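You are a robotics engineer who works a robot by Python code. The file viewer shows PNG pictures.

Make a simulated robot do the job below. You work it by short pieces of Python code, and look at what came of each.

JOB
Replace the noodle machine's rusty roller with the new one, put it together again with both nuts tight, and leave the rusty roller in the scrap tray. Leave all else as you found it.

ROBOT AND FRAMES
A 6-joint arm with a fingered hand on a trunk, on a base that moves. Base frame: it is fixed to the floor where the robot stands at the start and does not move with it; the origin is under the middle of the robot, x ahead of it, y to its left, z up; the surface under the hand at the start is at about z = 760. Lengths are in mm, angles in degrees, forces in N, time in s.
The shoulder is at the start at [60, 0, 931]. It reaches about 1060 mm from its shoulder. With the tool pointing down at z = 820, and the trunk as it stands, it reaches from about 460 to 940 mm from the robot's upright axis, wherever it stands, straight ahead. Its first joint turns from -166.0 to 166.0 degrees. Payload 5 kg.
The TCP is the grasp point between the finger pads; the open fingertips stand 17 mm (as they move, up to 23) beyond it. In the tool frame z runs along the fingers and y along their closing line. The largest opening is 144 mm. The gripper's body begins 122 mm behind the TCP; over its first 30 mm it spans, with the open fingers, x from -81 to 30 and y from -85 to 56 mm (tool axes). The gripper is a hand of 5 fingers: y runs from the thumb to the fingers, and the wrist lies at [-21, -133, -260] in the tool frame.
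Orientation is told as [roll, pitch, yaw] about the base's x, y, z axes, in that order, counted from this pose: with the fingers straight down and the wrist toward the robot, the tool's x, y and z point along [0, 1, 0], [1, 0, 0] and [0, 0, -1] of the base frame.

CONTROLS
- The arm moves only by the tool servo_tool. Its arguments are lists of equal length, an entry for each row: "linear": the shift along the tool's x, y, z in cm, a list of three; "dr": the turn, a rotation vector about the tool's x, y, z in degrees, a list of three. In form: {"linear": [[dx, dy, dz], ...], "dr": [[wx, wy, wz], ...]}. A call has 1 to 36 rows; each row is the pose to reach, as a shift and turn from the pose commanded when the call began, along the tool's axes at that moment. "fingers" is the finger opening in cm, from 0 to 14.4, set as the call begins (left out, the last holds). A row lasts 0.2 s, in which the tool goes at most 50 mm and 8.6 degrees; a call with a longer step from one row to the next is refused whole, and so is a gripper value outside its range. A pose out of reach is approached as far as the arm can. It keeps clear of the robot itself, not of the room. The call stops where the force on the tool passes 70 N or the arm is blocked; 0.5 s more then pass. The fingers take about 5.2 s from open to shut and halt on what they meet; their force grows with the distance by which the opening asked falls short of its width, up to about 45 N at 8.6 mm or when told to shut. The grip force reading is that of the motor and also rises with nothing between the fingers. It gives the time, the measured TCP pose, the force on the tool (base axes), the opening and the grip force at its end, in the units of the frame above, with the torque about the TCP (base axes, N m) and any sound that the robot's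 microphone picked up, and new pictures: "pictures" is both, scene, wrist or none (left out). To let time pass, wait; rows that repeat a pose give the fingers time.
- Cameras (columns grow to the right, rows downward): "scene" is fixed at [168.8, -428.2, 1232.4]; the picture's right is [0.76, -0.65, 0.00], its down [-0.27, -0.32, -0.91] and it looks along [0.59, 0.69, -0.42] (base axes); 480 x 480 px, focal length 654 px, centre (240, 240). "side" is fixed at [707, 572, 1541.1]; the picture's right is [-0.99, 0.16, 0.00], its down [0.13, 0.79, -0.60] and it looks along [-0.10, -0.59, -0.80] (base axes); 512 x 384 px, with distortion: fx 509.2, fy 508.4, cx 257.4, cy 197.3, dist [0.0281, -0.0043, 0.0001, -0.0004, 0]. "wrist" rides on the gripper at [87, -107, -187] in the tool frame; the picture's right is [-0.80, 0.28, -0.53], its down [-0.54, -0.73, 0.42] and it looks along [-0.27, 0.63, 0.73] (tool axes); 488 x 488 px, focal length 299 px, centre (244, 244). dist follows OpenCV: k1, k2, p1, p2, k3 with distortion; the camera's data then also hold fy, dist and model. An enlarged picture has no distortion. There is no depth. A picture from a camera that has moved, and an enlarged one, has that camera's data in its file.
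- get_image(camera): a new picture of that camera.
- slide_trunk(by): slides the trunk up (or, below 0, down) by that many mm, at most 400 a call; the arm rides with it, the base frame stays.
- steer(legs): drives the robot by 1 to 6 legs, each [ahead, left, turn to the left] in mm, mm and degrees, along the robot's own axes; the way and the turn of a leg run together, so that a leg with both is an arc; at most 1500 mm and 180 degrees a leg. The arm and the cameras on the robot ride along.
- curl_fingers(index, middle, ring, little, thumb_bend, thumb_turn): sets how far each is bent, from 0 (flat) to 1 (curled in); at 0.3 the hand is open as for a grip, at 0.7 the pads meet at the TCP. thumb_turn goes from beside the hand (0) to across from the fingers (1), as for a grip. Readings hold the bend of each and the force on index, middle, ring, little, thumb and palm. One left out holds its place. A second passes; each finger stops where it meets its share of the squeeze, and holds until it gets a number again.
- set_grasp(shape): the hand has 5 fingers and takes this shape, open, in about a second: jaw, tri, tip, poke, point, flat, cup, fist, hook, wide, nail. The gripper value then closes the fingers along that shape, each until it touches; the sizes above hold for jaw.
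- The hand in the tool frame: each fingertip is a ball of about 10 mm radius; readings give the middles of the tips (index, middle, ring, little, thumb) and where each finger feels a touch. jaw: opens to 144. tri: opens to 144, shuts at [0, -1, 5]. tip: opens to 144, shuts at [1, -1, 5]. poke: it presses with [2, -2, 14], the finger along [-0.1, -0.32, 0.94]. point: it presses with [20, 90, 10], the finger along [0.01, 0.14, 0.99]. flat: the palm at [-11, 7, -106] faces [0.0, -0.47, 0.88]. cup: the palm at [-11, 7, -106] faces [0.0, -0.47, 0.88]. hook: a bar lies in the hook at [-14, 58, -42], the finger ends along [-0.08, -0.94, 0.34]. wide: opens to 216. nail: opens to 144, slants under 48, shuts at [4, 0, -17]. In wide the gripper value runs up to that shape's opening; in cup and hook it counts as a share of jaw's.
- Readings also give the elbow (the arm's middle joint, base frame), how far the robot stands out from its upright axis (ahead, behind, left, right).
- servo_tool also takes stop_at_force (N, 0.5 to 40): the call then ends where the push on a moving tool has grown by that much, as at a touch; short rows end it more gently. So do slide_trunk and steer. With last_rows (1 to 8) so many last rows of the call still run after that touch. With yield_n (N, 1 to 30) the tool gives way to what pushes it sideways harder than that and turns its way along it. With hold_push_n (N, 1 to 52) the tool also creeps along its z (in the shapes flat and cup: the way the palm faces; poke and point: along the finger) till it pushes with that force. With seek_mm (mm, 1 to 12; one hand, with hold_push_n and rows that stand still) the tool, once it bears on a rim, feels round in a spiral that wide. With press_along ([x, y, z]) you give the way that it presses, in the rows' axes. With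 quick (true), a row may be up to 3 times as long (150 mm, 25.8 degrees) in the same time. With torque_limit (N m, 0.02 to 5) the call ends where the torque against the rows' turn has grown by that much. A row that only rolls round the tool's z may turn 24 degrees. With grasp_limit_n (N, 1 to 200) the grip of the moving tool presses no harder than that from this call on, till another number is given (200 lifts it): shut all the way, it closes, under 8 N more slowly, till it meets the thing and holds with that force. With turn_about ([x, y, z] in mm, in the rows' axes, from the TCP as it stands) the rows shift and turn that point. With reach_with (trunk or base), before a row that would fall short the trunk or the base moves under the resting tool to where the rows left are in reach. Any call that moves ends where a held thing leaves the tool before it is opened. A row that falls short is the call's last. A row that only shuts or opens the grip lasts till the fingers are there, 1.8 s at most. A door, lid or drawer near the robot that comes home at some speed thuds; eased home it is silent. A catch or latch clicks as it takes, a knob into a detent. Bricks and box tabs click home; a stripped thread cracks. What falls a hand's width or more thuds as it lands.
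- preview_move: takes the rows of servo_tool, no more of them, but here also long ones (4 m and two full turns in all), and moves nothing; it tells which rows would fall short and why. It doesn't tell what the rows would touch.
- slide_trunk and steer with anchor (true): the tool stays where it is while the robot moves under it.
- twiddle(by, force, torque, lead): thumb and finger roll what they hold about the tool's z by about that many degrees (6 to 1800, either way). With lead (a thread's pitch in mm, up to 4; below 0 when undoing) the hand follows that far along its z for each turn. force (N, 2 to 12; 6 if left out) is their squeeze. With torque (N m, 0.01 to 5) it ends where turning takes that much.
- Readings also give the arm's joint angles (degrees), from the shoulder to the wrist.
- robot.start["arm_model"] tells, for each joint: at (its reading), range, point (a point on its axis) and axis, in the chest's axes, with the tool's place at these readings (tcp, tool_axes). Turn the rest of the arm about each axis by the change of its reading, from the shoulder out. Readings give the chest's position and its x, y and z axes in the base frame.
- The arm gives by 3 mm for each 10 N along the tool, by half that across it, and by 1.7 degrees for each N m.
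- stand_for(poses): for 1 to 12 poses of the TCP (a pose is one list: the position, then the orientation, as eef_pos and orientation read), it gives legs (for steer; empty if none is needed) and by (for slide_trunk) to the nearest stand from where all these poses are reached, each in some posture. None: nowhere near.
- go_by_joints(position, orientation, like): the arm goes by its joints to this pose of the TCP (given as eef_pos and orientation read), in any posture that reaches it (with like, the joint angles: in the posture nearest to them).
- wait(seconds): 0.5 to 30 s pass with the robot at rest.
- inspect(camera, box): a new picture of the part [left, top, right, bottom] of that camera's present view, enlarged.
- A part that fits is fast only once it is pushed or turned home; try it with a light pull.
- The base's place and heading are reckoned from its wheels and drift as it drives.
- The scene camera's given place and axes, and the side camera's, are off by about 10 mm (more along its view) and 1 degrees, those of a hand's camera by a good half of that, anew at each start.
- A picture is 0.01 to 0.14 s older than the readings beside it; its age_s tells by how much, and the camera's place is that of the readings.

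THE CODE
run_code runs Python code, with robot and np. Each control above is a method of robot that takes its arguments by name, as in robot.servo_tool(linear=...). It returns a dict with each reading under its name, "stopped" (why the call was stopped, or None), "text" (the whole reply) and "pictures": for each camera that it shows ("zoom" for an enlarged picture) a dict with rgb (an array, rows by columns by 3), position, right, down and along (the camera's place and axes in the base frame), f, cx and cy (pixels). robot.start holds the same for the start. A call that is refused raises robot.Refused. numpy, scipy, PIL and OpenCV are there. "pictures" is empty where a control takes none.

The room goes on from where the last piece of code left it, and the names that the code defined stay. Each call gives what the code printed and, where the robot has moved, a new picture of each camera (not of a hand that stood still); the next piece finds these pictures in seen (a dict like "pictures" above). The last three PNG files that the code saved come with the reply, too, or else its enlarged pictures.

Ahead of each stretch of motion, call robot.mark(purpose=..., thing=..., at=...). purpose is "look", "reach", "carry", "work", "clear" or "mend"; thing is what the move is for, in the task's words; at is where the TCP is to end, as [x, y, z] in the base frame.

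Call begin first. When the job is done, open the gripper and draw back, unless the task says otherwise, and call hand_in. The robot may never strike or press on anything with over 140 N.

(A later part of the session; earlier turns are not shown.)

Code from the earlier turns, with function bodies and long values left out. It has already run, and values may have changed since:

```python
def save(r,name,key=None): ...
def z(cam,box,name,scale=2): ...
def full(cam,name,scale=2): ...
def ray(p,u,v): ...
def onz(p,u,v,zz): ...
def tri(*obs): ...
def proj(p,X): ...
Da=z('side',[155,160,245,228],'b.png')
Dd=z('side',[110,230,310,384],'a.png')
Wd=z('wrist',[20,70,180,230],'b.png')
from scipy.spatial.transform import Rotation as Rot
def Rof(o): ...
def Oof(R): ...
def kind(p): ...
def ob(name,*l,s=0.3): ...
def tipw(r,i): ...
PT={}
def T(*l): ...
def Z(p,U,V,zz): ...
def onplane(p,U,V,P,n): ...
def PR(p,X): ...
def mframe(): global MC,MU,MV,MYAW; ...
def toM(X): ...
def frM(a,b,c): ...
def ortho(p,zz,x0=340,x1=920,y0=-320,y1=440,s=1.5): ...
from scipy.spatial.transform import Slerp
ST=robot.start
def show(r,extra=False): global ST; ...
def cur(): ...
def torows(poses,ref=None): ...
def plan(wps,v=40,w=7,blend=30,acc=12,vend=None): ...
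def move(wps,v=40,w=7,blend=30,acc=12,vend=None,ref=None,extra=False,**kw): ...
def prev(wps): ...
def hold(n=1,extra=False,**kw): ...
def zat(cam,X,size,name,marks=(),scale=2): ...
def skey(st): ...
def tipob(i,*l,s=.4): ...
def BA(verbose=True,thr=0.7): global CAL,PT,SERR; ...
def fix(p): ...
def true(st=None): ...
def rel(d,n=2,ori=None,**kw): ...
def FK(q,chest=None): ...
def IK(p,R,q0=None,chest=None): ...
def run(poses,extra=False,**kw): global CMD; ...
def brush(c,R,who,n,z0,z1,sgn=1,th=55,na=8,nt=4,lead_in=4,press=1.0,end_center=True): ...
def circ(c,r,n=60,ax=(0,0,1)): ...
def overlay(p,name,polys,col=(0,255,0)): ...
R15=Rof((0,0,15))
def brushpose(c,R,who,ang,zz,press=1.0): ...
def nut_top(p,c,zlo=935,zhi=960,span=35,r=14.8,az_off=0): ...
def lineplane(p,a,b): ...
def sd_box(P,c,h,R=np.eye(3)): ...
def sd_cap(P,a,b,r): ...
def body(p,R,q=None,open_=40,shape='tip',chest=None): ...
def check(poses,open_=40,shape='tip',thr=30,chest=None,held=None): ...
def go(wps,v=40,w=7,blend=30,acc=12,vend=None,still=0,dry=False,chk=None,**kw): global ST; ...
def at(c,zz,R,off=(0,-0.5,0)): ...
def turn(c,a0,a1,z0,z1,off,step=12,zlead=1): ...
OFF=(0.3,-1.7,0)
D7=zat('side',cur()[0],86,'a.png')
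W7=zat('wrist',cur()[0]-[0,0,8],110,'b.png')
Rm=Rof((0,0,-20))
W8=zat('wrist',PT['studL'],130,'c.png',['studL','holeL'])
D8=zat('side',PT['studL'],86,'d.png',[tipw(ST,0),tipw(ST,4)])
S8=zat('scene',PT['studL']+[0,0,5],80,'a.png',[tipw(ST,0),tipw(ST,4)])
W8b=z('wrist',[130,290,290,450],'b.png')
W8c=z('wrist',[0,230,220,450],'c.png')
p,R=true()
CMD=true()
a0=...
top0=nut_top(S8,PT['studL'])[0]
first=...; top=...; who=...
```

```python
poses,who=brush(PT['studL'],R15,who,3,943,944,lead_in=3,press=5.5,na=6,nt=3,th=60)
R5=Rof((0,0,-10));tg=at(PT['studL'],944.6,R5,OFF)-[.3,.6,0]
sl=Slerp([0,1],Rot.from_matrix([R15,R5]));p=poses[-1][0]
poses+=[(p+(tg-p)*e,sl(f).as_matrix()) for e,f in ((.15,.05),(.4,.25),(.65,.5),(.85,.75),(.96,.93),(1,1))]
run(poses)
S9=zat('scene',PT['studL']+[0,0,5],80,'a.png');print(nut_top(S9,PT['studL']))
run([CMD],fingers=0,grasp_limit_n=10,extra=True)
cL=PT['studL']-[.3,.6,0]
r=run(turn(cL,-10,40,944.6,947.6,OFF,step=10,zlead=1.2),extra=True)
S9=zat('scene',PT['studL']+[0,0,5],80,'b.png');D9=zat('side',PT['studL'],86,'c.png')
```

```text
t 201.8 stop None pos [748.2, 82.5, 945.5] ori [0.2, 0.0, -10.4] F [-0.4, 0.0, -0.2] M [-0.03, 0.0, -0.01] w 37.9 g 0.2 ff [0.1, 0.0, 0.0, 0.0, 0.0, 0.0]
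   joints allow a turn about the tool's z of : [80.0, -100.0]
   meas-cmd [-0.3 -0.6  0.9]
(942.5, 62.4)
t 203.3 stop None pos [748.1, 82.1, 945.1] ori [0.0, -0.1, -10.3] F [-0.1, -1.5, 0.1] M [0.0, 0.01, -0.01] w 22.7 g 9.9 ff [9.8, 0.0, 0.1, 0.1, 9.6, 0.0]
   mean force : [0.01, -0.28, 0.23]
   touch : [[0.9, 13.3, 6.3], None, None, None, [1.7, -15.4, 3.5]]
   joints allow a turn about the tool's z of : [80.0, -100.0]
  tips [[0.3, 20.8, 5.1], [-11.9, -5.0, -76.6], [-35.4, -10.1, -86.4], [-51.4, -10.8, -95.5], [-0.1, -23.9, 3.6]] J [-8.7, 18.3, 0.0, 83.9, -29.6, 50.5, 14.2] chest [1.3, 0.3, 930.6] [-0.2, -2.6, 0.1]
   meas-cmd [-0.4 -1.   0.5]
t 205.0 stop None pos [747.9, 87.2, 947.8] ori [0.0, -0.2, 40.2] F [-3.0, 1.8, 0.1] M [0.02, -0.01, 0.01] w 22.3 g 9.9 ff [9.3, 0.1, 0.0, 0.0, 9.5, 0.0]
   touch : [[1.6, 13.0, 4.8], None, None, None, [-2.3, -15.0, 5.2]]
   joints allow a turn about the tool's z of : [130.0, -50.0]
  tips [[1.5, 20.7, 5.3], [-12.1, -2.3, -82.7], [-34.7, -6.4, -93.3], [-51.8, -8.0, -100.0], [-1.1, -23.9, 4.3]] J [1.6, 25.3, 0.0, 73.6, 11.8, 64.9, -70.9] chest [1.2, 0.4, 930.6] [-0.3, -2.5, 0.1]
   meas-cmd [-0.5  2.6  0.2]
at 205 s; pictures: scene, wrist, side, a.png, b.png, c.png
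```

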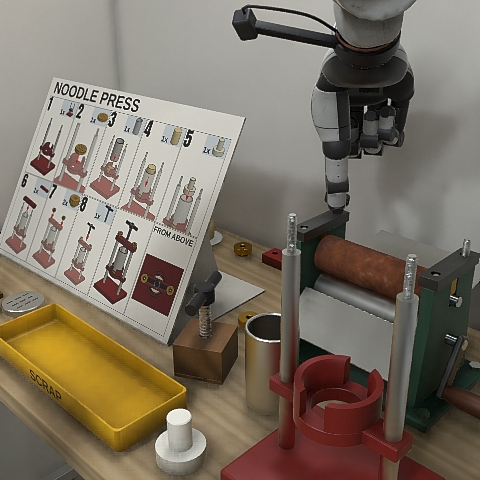

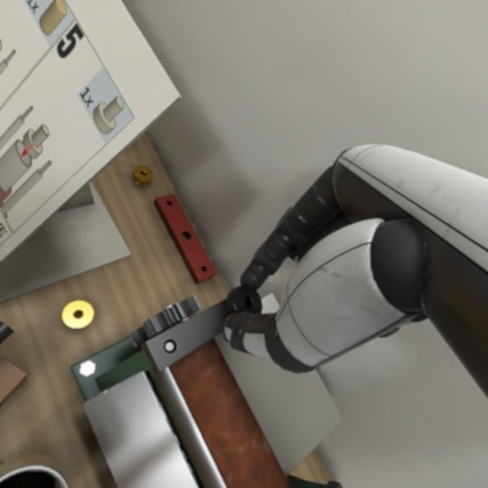

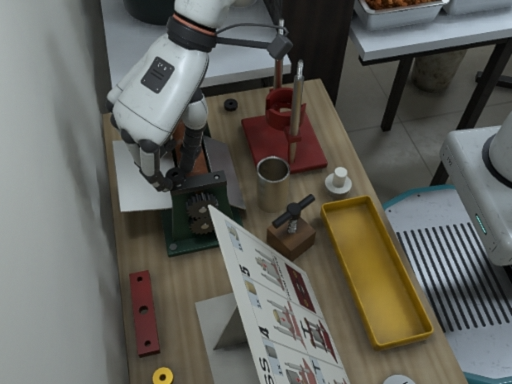

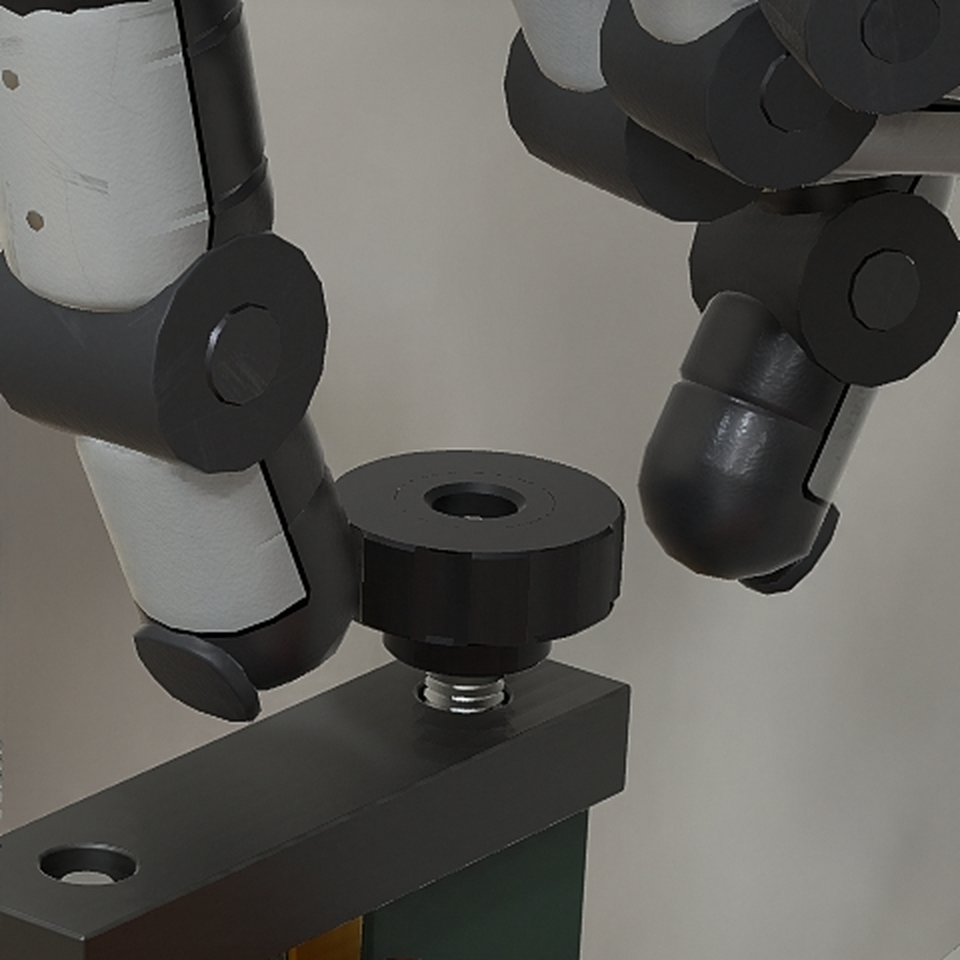

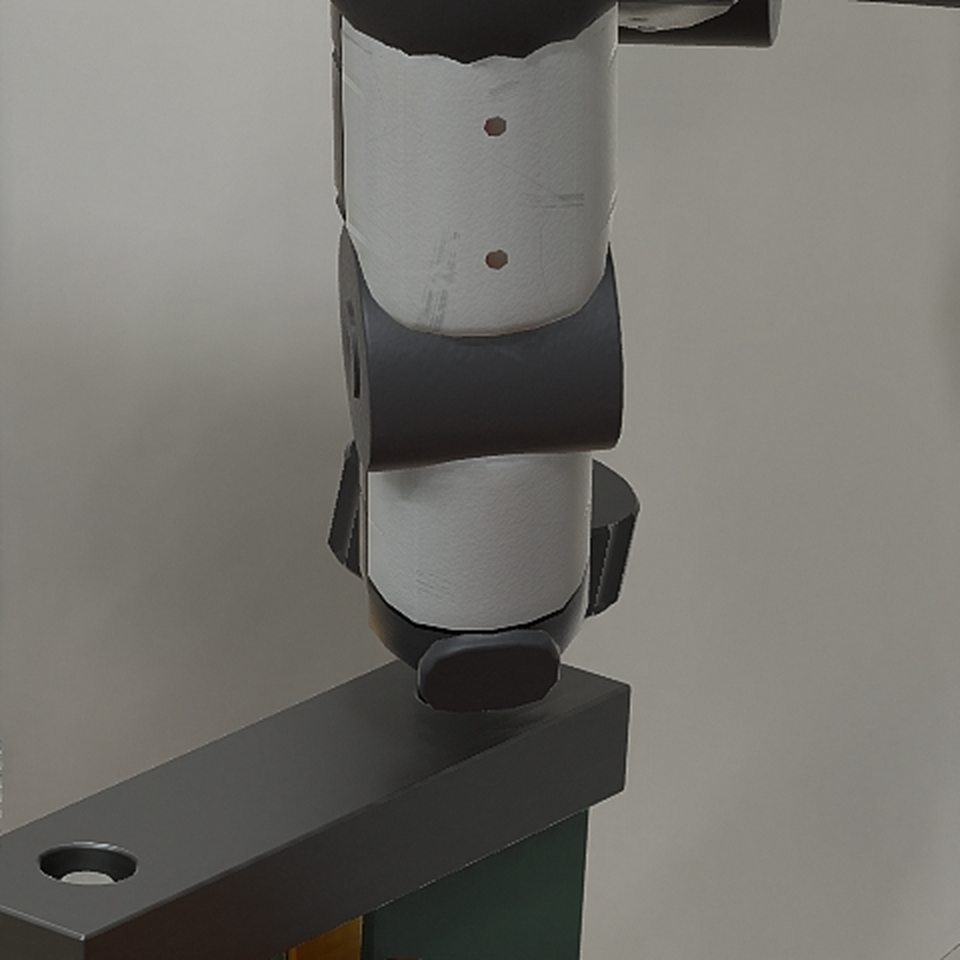

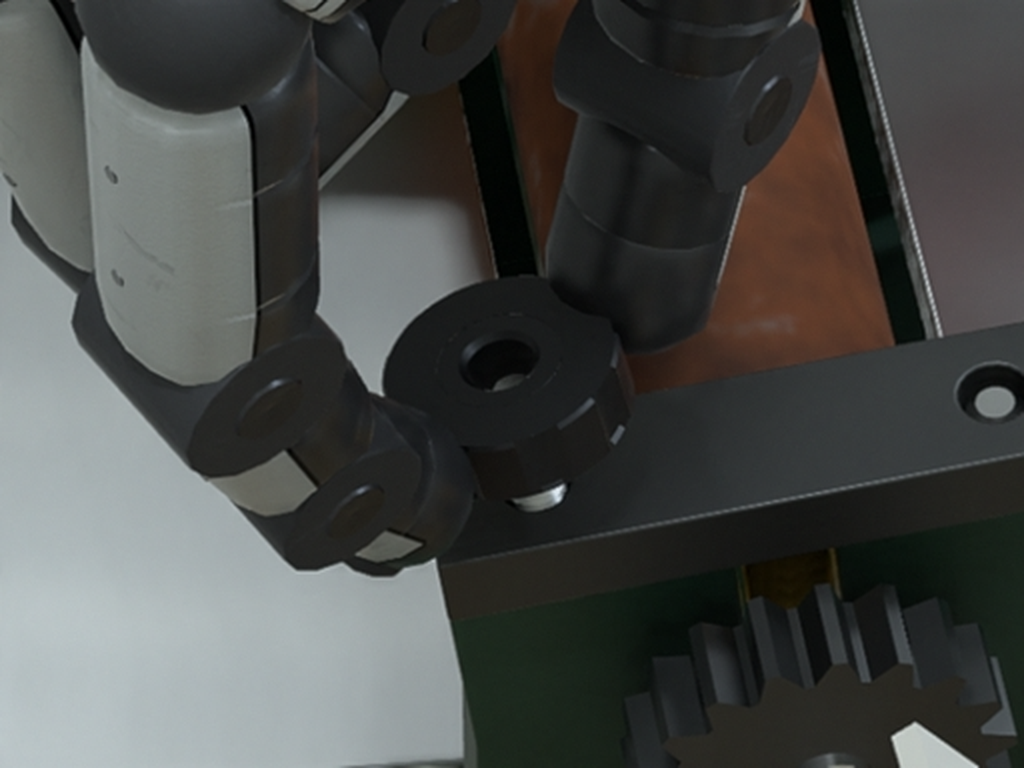

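```python
robot.mark(purpose='carry',thing='left nut',at=[700,-232,779])
r=go([(CMD[0]+[-1.6,1.3,1.5],None),(CMD[0]+[-1.6,1.3,20],None)],v=4.5,acc=2,blend=1,stop_at_force=7,extra=True)
S9=zat('scene',PT['studL']+[0,0,15],80,'a.png');D9=zat('side',PT['studL'],86,'b.png',[tipw(ST,0),tipw(ST,4)]);W9=zat('wrist',cur()[0]-[0,0,8],110,'c.png')
```

```text
t 206.9 stop None pos [745.4, 85.5, 967.6] ori [0.2, 0.0, 39.8] F [-0.3, -0.1, -0.1] M [0.03, 0.04, -0.02] w 20.9 g 4.9 ff [4.3, 0.0, 0.0, 0.0, 4.3, 0.1]
   touch : [[0.5, 11.9, 6.2], None, None, None, [-1.2, -14.7, 5.0]]
   joints allow a turn about the tool's z of : [130.0, -50.0]
  tips [[0.6, 21.8, 5.7], [-12.3, -3.6, -81.1], [-34.8, -6.8, -91.4], [-52.2, -9.2, -98.6], [-0.9, -23.6, 5.2]] J [1.7, 24.7, 0.0, 71.6, 9.9, 67.7, -69.9] chest [1.4, 0.2, 930.6] [-0.2, -2.6, 0.1]
   meas-cmd [-1.4 -0.4  0. ]
b.png [761.8  99.9 961.9] [380.5 392.1]
b.png [727.8  69.7 962.4] [642.1 168.1]
at 207 s; pictures: scene, wrist, side, a.png, b.png, c.png
```

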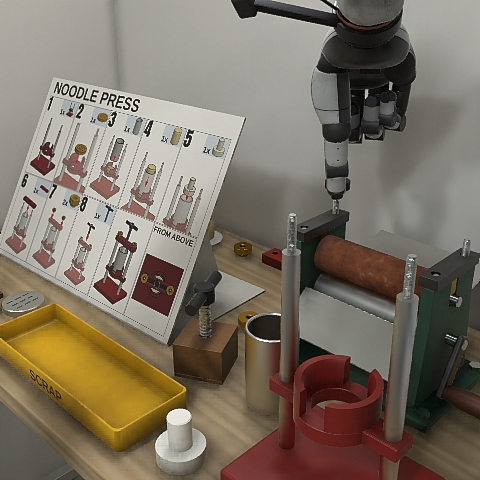

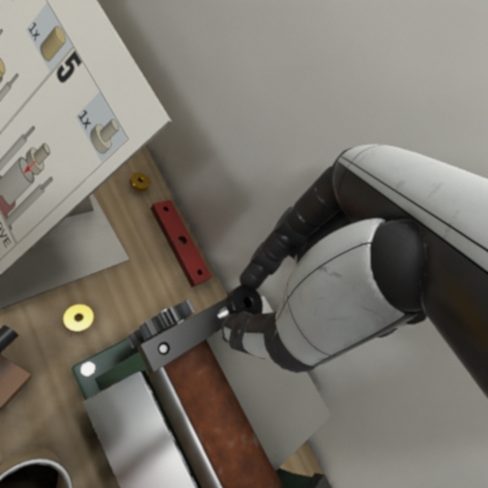

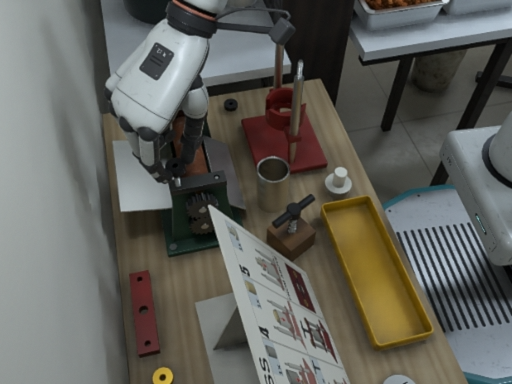

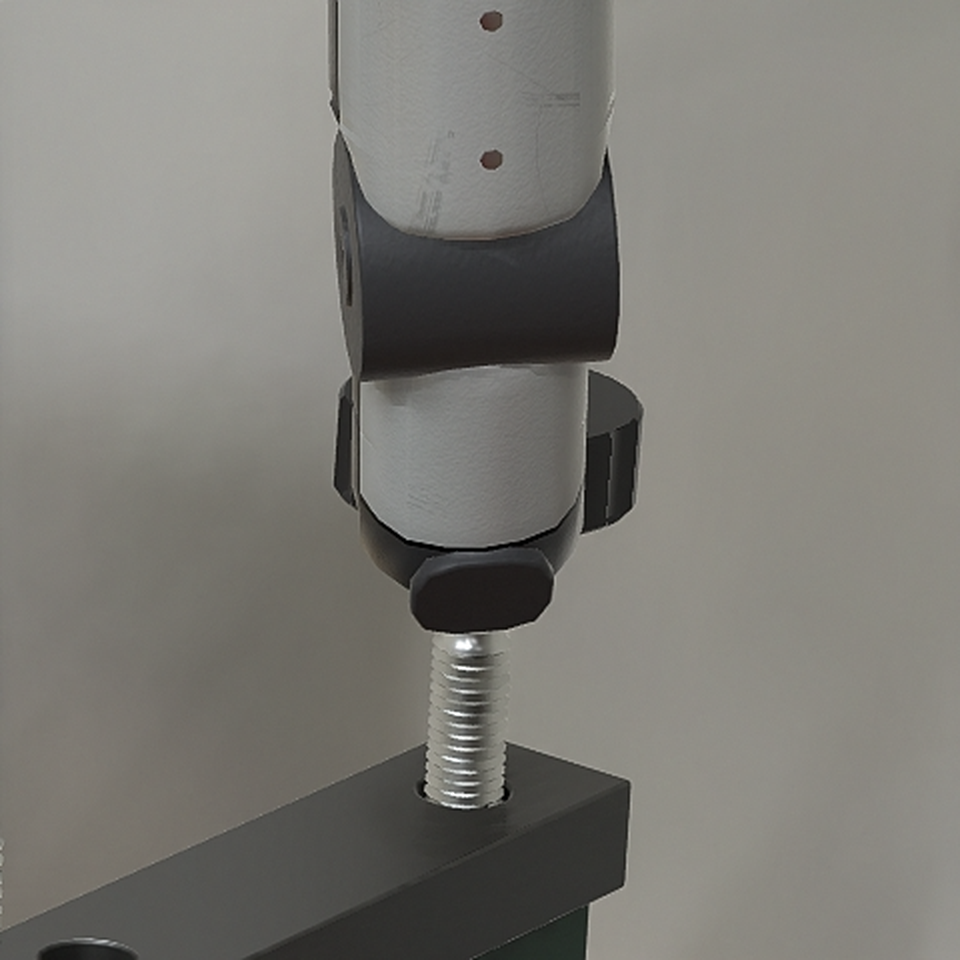

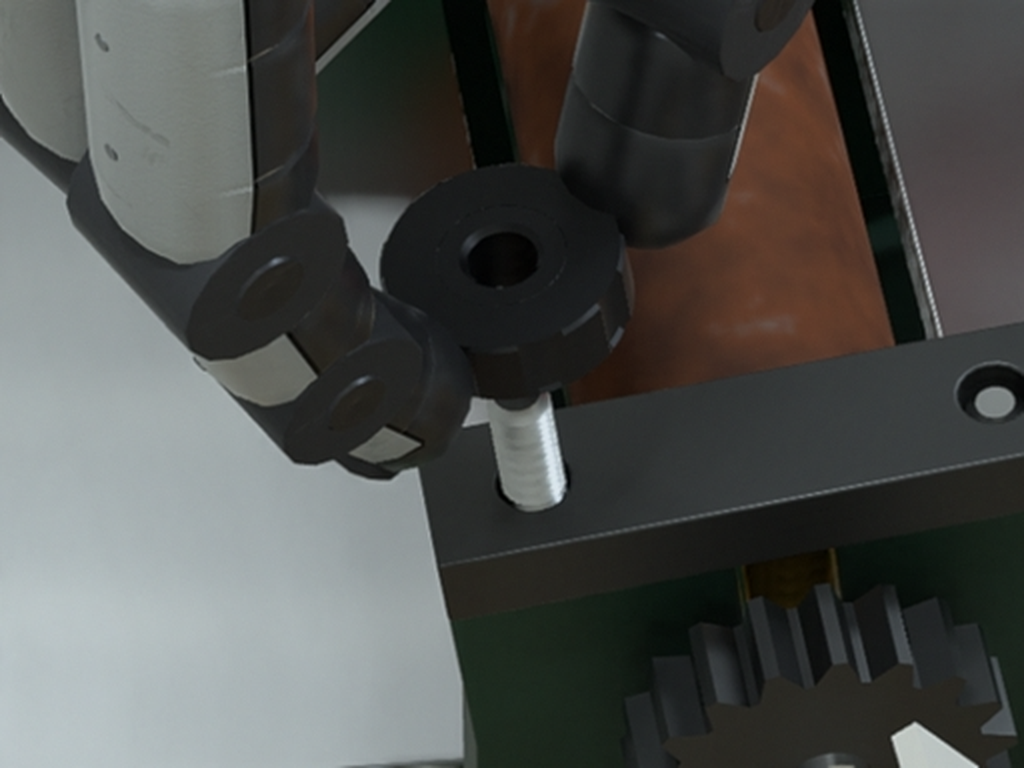

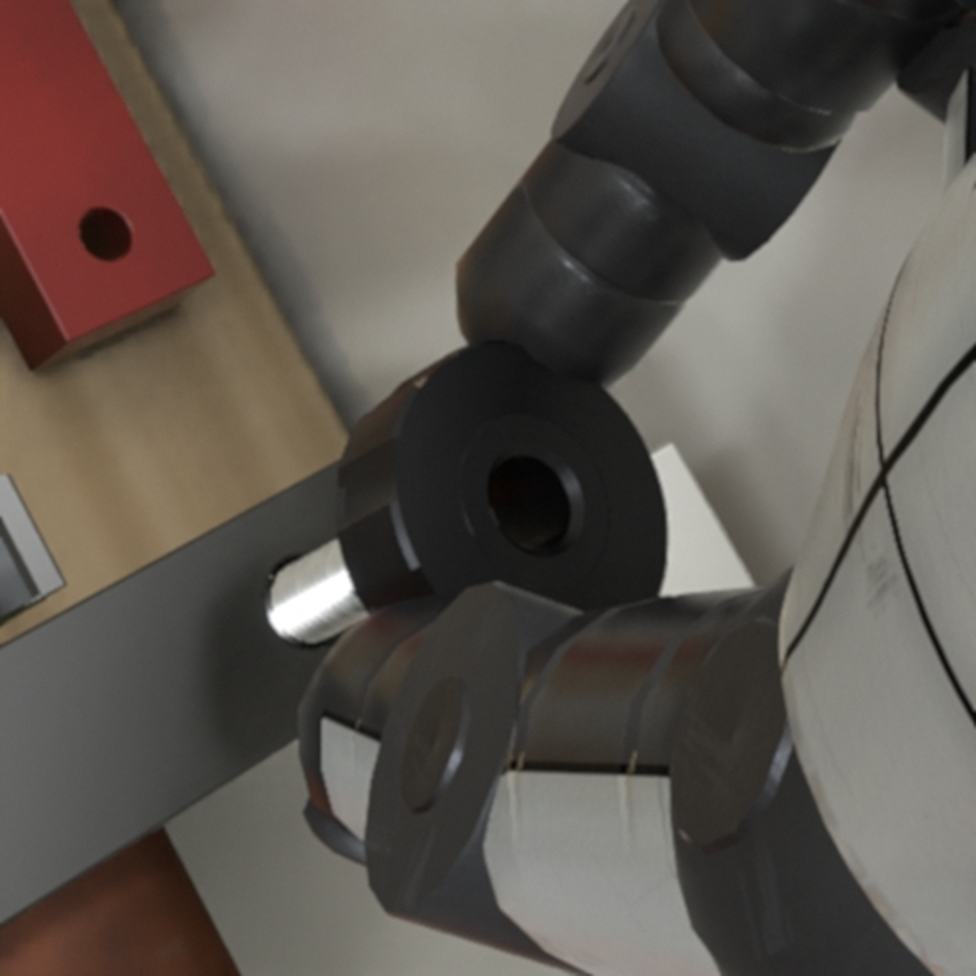

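```python
wp=[((738,40,982),(0,0,38)),((715,-130,982),(0,0,37)),((700,-234,920),(0,0,36)),((700,-234,786),(0,0,36))]
go(wp,dry=True,blend=45,v=35,acc=9,vend=6,chk=dict(open_=30))
go(wp,blend=45,v=35,acc=9,vend=6)
r=go([((700,-234,774),(0,0,36))],v=2.5,stop_at_force=3,extra=True)
D4=zat('side',cur()[0],86,'b.png');W4=zat('wrist',cur()[0]-[0,0,8],110,'c.png')
```

```text
18 rows ikerr 0.0 minJ3 68 q [  31.   38.   77.   24.   66. -107.] {'studL': (20, 'index', 1), 'crank': (23, 'index', 17), 'table2': (23, 'thumb', 17)}
t 211.4 stop None pos [699.0, -234.3, 784.2] ori [0.3, -0.2, 36.0] F [-0.1, -0.1, -0.2] M [0.02, -0.02, 0.0] w 22.3 g 4.8 ff [4.4, 0.0, 0.1, 0.0, 4.3, 0.0]
   touch : [[0.7, 12.8, 6.1], None, None, None, [-1.4, -14.8, 5.1]]
   joints allow a turn about the tool's z of : [40.0, -50.0]
   meas-cmd [-1.  -0.3 -1.8]
t 213.0 stop stopped in row 5: the force on the tool changed by as much as was asked; the commanded pose now lies on the row's line, as far along as the tool got pos [700.4, -232.4, 778.0] ori [0.3, -0.2, 36.0] F [-0.2, 0.2, 0.1] M [0.03, -0.01, 0.0] w 23.1 g 5.9 ff [6.1, 0.1, 0.0, 0.1, 6.1, 0.1]
   touch : [[0.7, 12.7, 6.2], None, None, None, [-0.2, -15.4, 4.2]]
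   joints allow a turn about the tool's z of : [40.0, -50.0]
   stopped in row 5 : the force on the tool changed by as much as was asked; the commanded pose now lies on the row's line, as far along as the tool got
  tips [[0.6, 21.8, 5.7], [-11.5, -3.4, -82.2], [-36.4, -5.6, -91.8], [-52.2, -7.9, -100.4], [0.3, -24.8, 4.2]] J [31.2, 38.1, 0.0, 78.0, 24.5, 65.7, -107.2] chest [1.6, -0.2, 930.4] [-0.2, -2.6, 0.1]
at 213 s; pictures: scene, wrist, side, b.png, c.png
```

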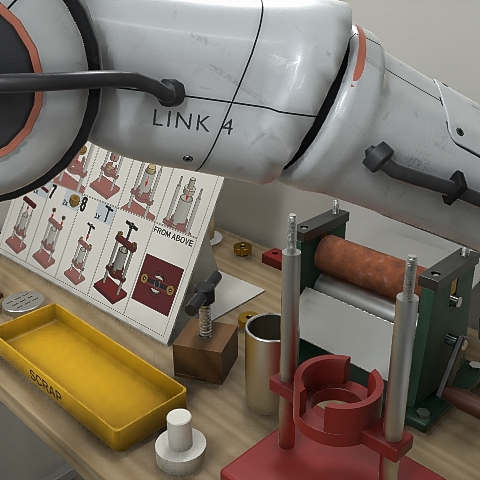

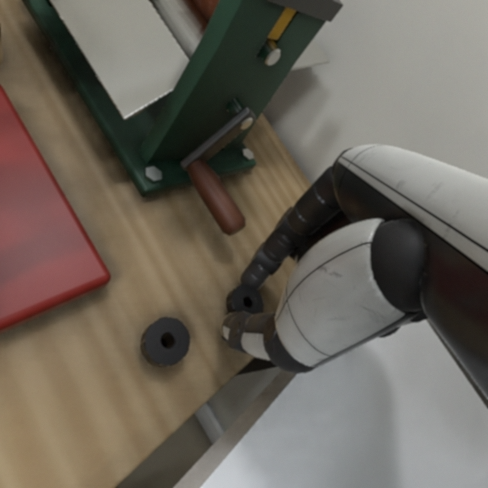

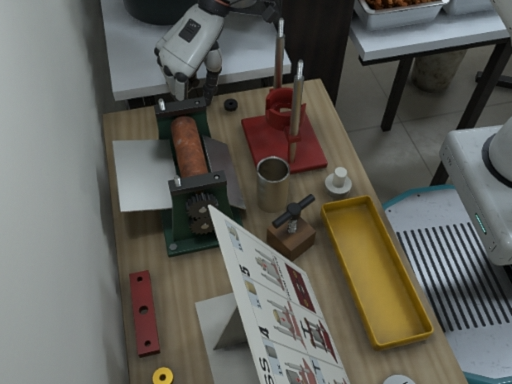

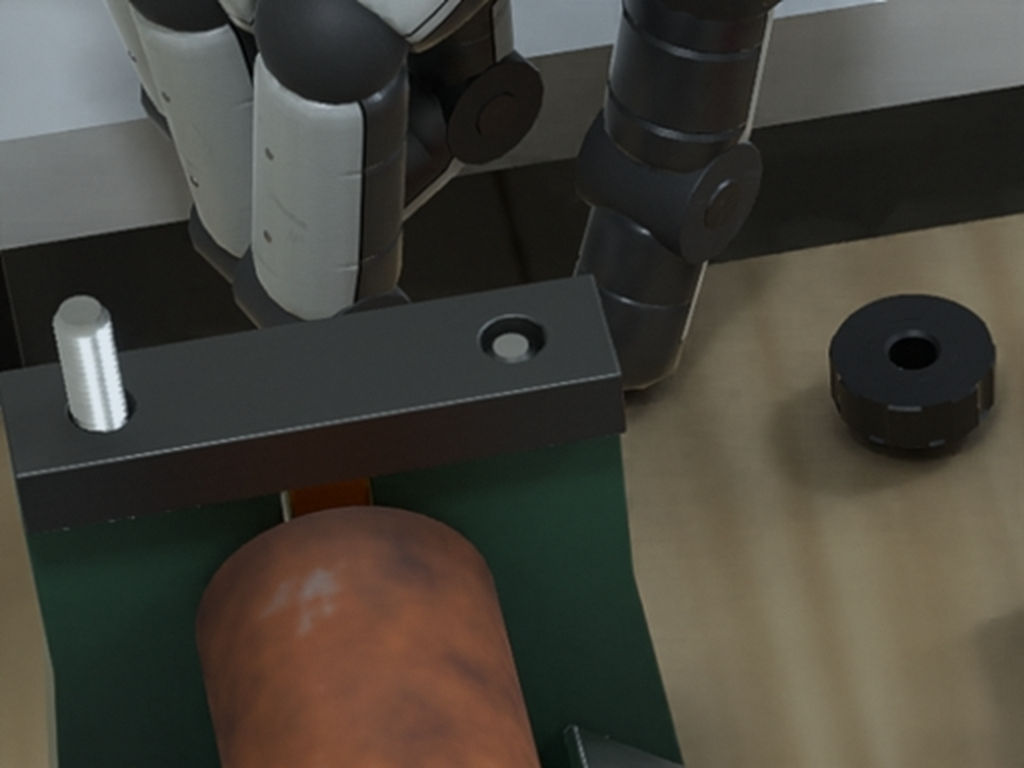

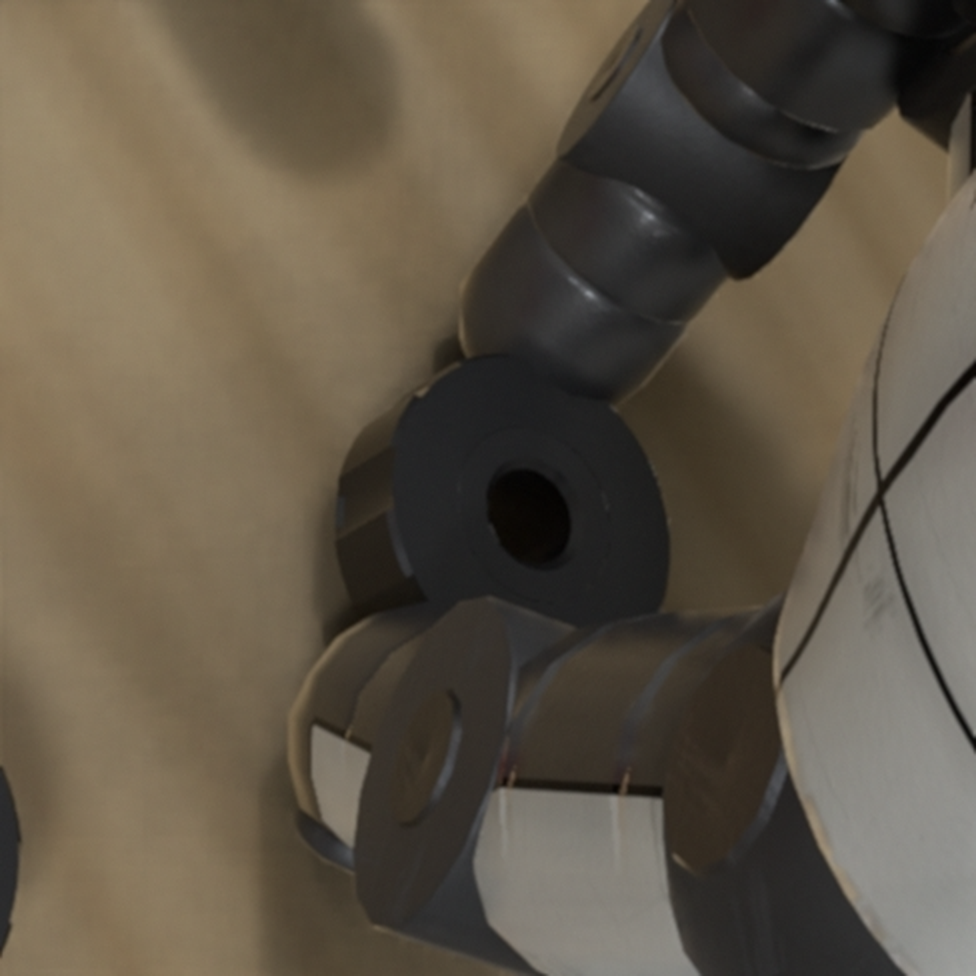

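```python
robot.mark(purpose='clear',thing='left nut',at=[700,-234,860])
run([CMD],fingers=4.0)
W10=zat('wrist',cur()[0]-[0,0,8],110,'a.png');PARKL=cur()
RC=Rof((0,0,MYAW));COFF=(0,-1.5,0)
tg=at(frM(0,-84.4,0),940,RC,COFF)
robot.mark(purpose='reach',thing='right cap',at=(tg-[0,0,19]).tolist())
wp=[((700,-234,860),(0,0,36)),((712,-195,985),(0,0,20)),(tg+[0,0,45],RC),(tg,RC)]
go(wp,dry=True,blend=40,v=32,acc=10,vend=5,chk=dict(open_=80))
go(wp,blend=40,v=32,acc=10,vend=5,fingers=10.2,extra=True)
W11=zat('wrist',frM(0,-85,925),180,'b.png',['studR','pinR']);D11=zat('side',frM(0,-85,930),96,'c.png',[tipw(ST,0),tipw(ST,4)])
```

```text
t 214.5 stop None pos [700.4, -232.4, 777.6] ori [0.3, -0.2, 36.0] F [0.0, -0.4, -0.3] M [-0.02, -0.02, -0.01] w 39.2 g 0.0 ff [0.1, 0.0, 0.0, 0.0, 0.0, 0.1]
   mean force : [0.14, 0.02, 0.39]
   joints allow a turn about the tool's z of : [40.0, -50.0]
   meas-cmd [ 0.   0.  -0.4]
16 rows ikerr 0.0 minJ3 71 q [ 12.  18.  85.   3.  49. -38.] {'crank': (22, 'index', 1), 'table2': (12, 'thumb', 0), 'studR': (6, 'index', 14), 'cheekR': (1, 'index', 15)}
t 218.2 stop None pos [732.2, -85.9, 939.2] ori [-0.3, -0.1, 5.1] F [0.6, -0.2, -0.1] M [-0.03, 0.03, -0.03] w 103.6 g 0.1 ff [0.1, 0.0, 0.0, 0.0, 0.0, 0.1]
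   joints allow a turn about the tool's z of : [120.0, -80.0]
  tips [[1.1, 60.5, 5.9], [-12.8, -5.0, -66.4], [-35.1, -9.9, -79.2], [-51.9, -12.0, -88.0], [-0.3, -62.1, 3.6]] J [12.4, 17.6, 0.0, 85.7, 2.6, 48.8, -38.5] chest [1.5, 0.3, 930.4] [-0.2, -2.6, 0.1]
   meas-cmd [-1.2  0.8 -0.8]
b.png studR [593.3 293.2]
b.png pinR [403.6 676.4]
c.png [792.4 -79.5 933.4] [127.4 444. ]
c.png [670.4 -91.7 935.5] [889.1 302.5]
at 218 s; pictures: scene, wrist, side, a.png, b.png, c.png
```

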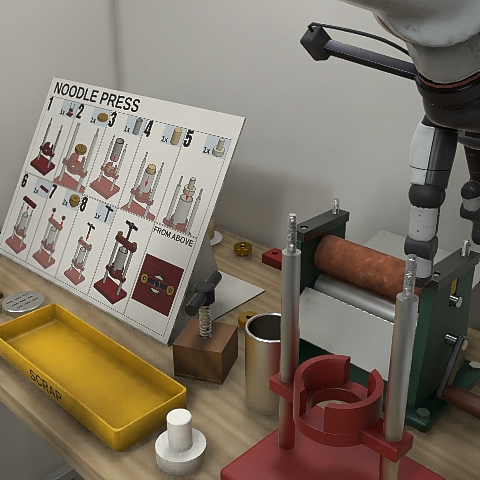

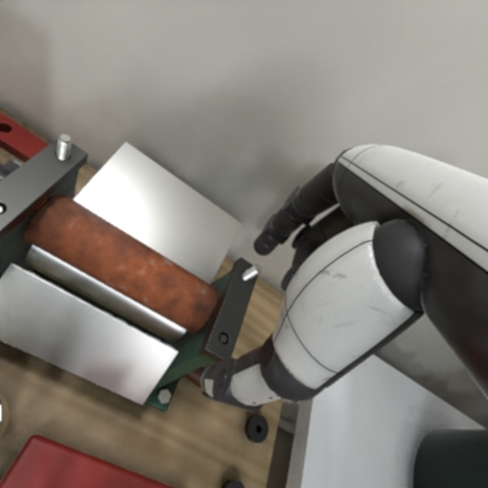

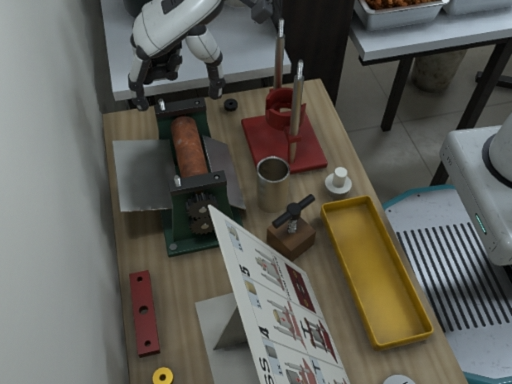

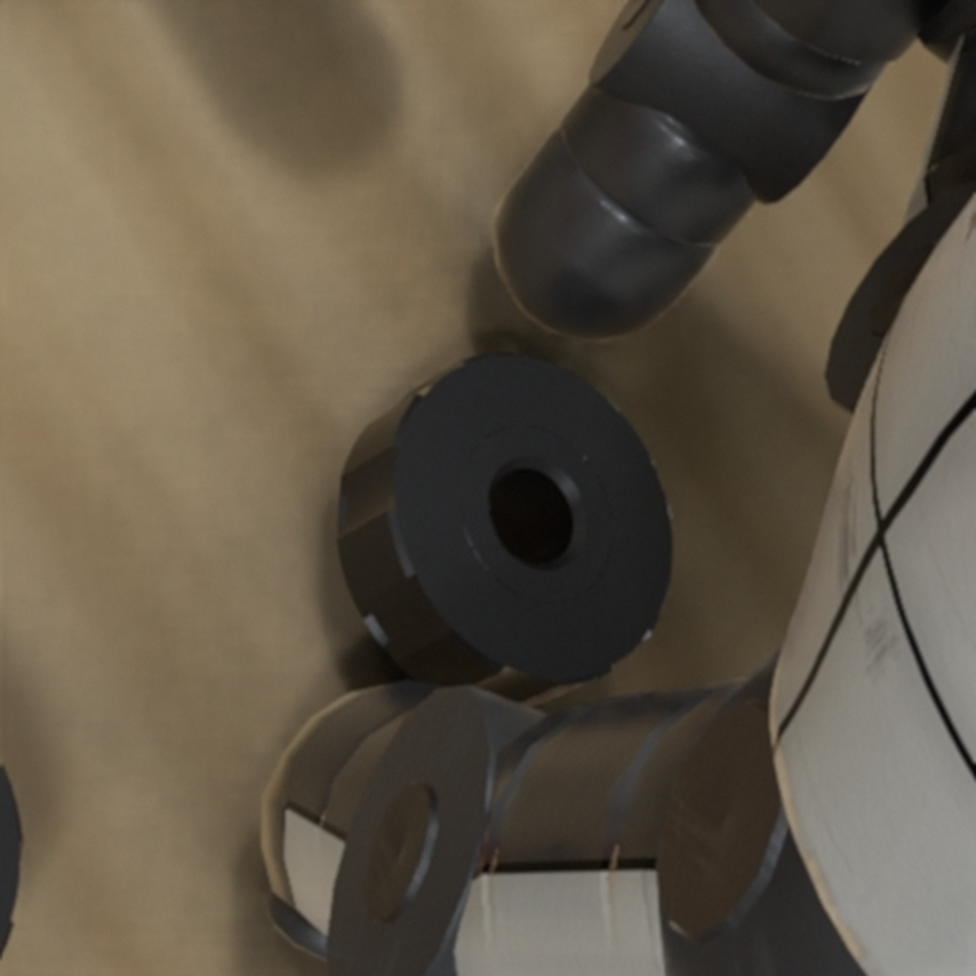

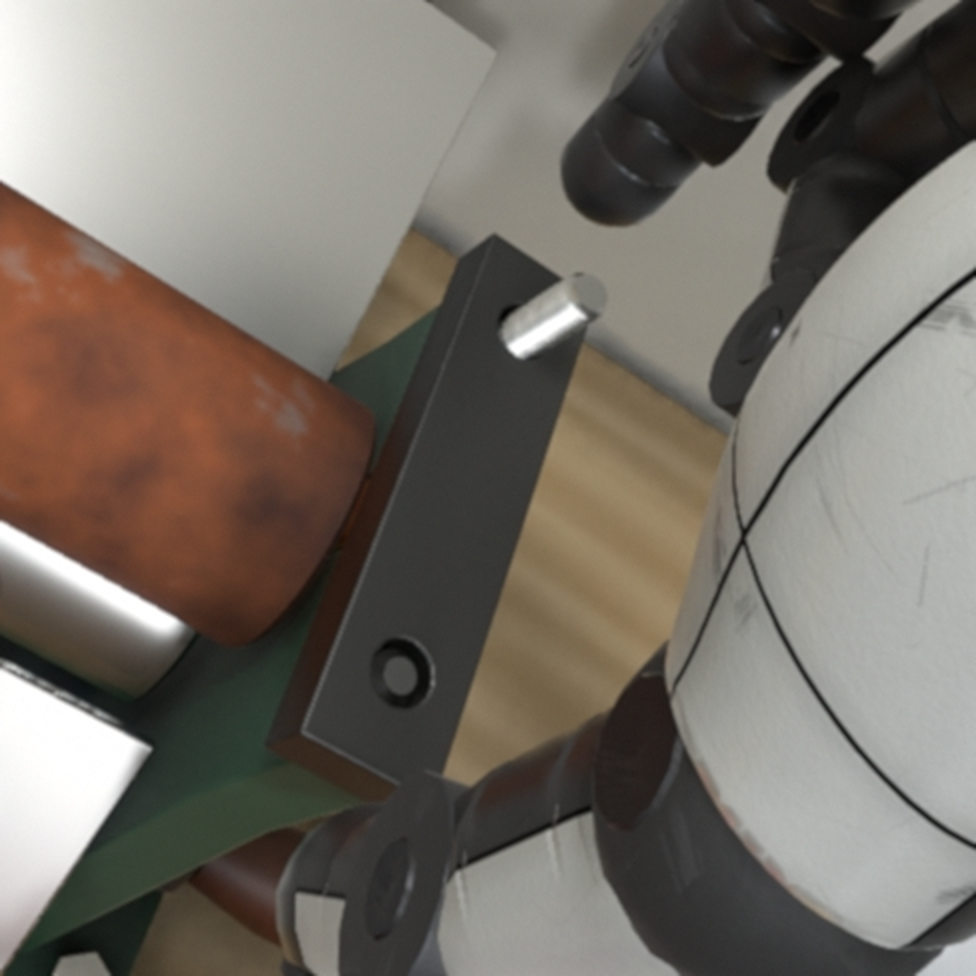

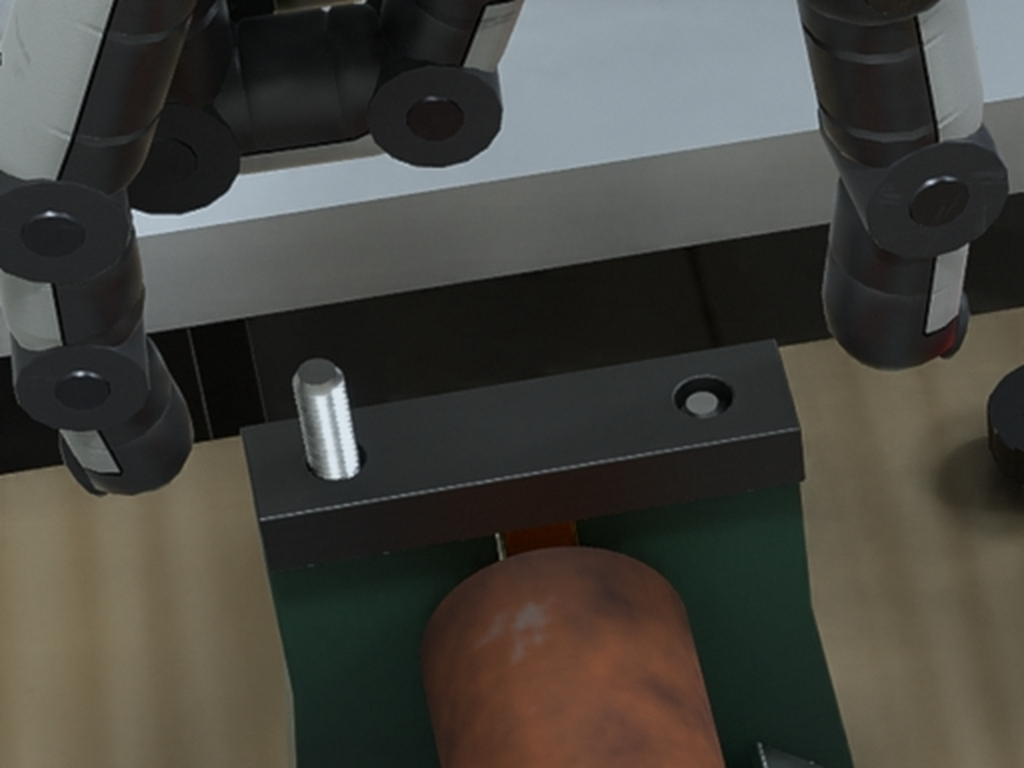

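```python
ob('studR',(W11,590,293));ob('pinR',(W11,399,675));tipob(0,(W11,617,170),(D11,128,433));tipob(4,(D11,889,303))
BA(False);print(true()[0],CMD[0])
go([(tg*[1,1,0]+[-.2,0,921.2],RC)],v=7,acc=4,fingers=9.7)
run([CMD],fingers=0,grasp_limit_n=15,extra=True)
W12=zat('wrist',frM(0,-85,925),180,'a.png',['studR','pinR']);D12=zat('side',frM(0,-85,930),96,'b.png',[tipw(ST,0),tipw(ST,4)]);S12=z('scene',[390,220,480,310],'c.png')
```

```text
[732.36 -86.27 939.3 ] [733.36 -86.65 940.  ]
t 219.8 stop None pos [733.5, -86.6, 920.1] ori [-0.3, -0.1, 5.1] F [-0.5, 0.6, 0.3] M [-0.01, 0.02, -0.03] w 98.5 g 0.0 ff [0.0, 0.0, 0.0, 0.1, 0.0, 0.0]
   joints allow a turn about the tool's z of : [120.0, -80.0]
   meas-cmd [ 0.3  0.1 -1.1]
t 221.3 stop None pos [733.4, -86.6, 919.8] ori [-0.3, -0.1, 5.1] F [0.3, 0.2, -0.5] M [-0.02, 0.01, -0.01] w 82.0 g 14.7 ff [14.2, 0.0, 0.0, 0.0, 14.4, 0.0]
   mean force : [-0.27, 0.07, 0.01]
   touch : [[-0.2, 44.6, 6.1], None, None, None, [0.0, -44.1, 4.1]]
   joints allow a turn about the tool's z of : [120.0, -80.0]
  tips [[0.4, 50.5, 6.3], [-11.4, -5.2, -74.5], [-35.0, -10.0, -85.0], [-51.2, -9.9, -93.7], [-0.5, -53.2, 4.0]] J [12.4, 18.2, 0.0, 87.6, 4.1, 45.9, -38.7] chest [1.6, 0.3, 930.4] [-0.2, -2.6, 0.1]
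   meas-cmd [ 0.2  0.1 -1.4]
a.png studR [598.6 285.9]
a.png pinR [403.3 691.1]
b.png [783.7 -81.7 913.6] [202.7 517.6]
b.png [680.5 -91.8 915.7] [834.5 399.1]
at 221 s; pictures: scene, wrist, side, a.png, b.png, c.png
```

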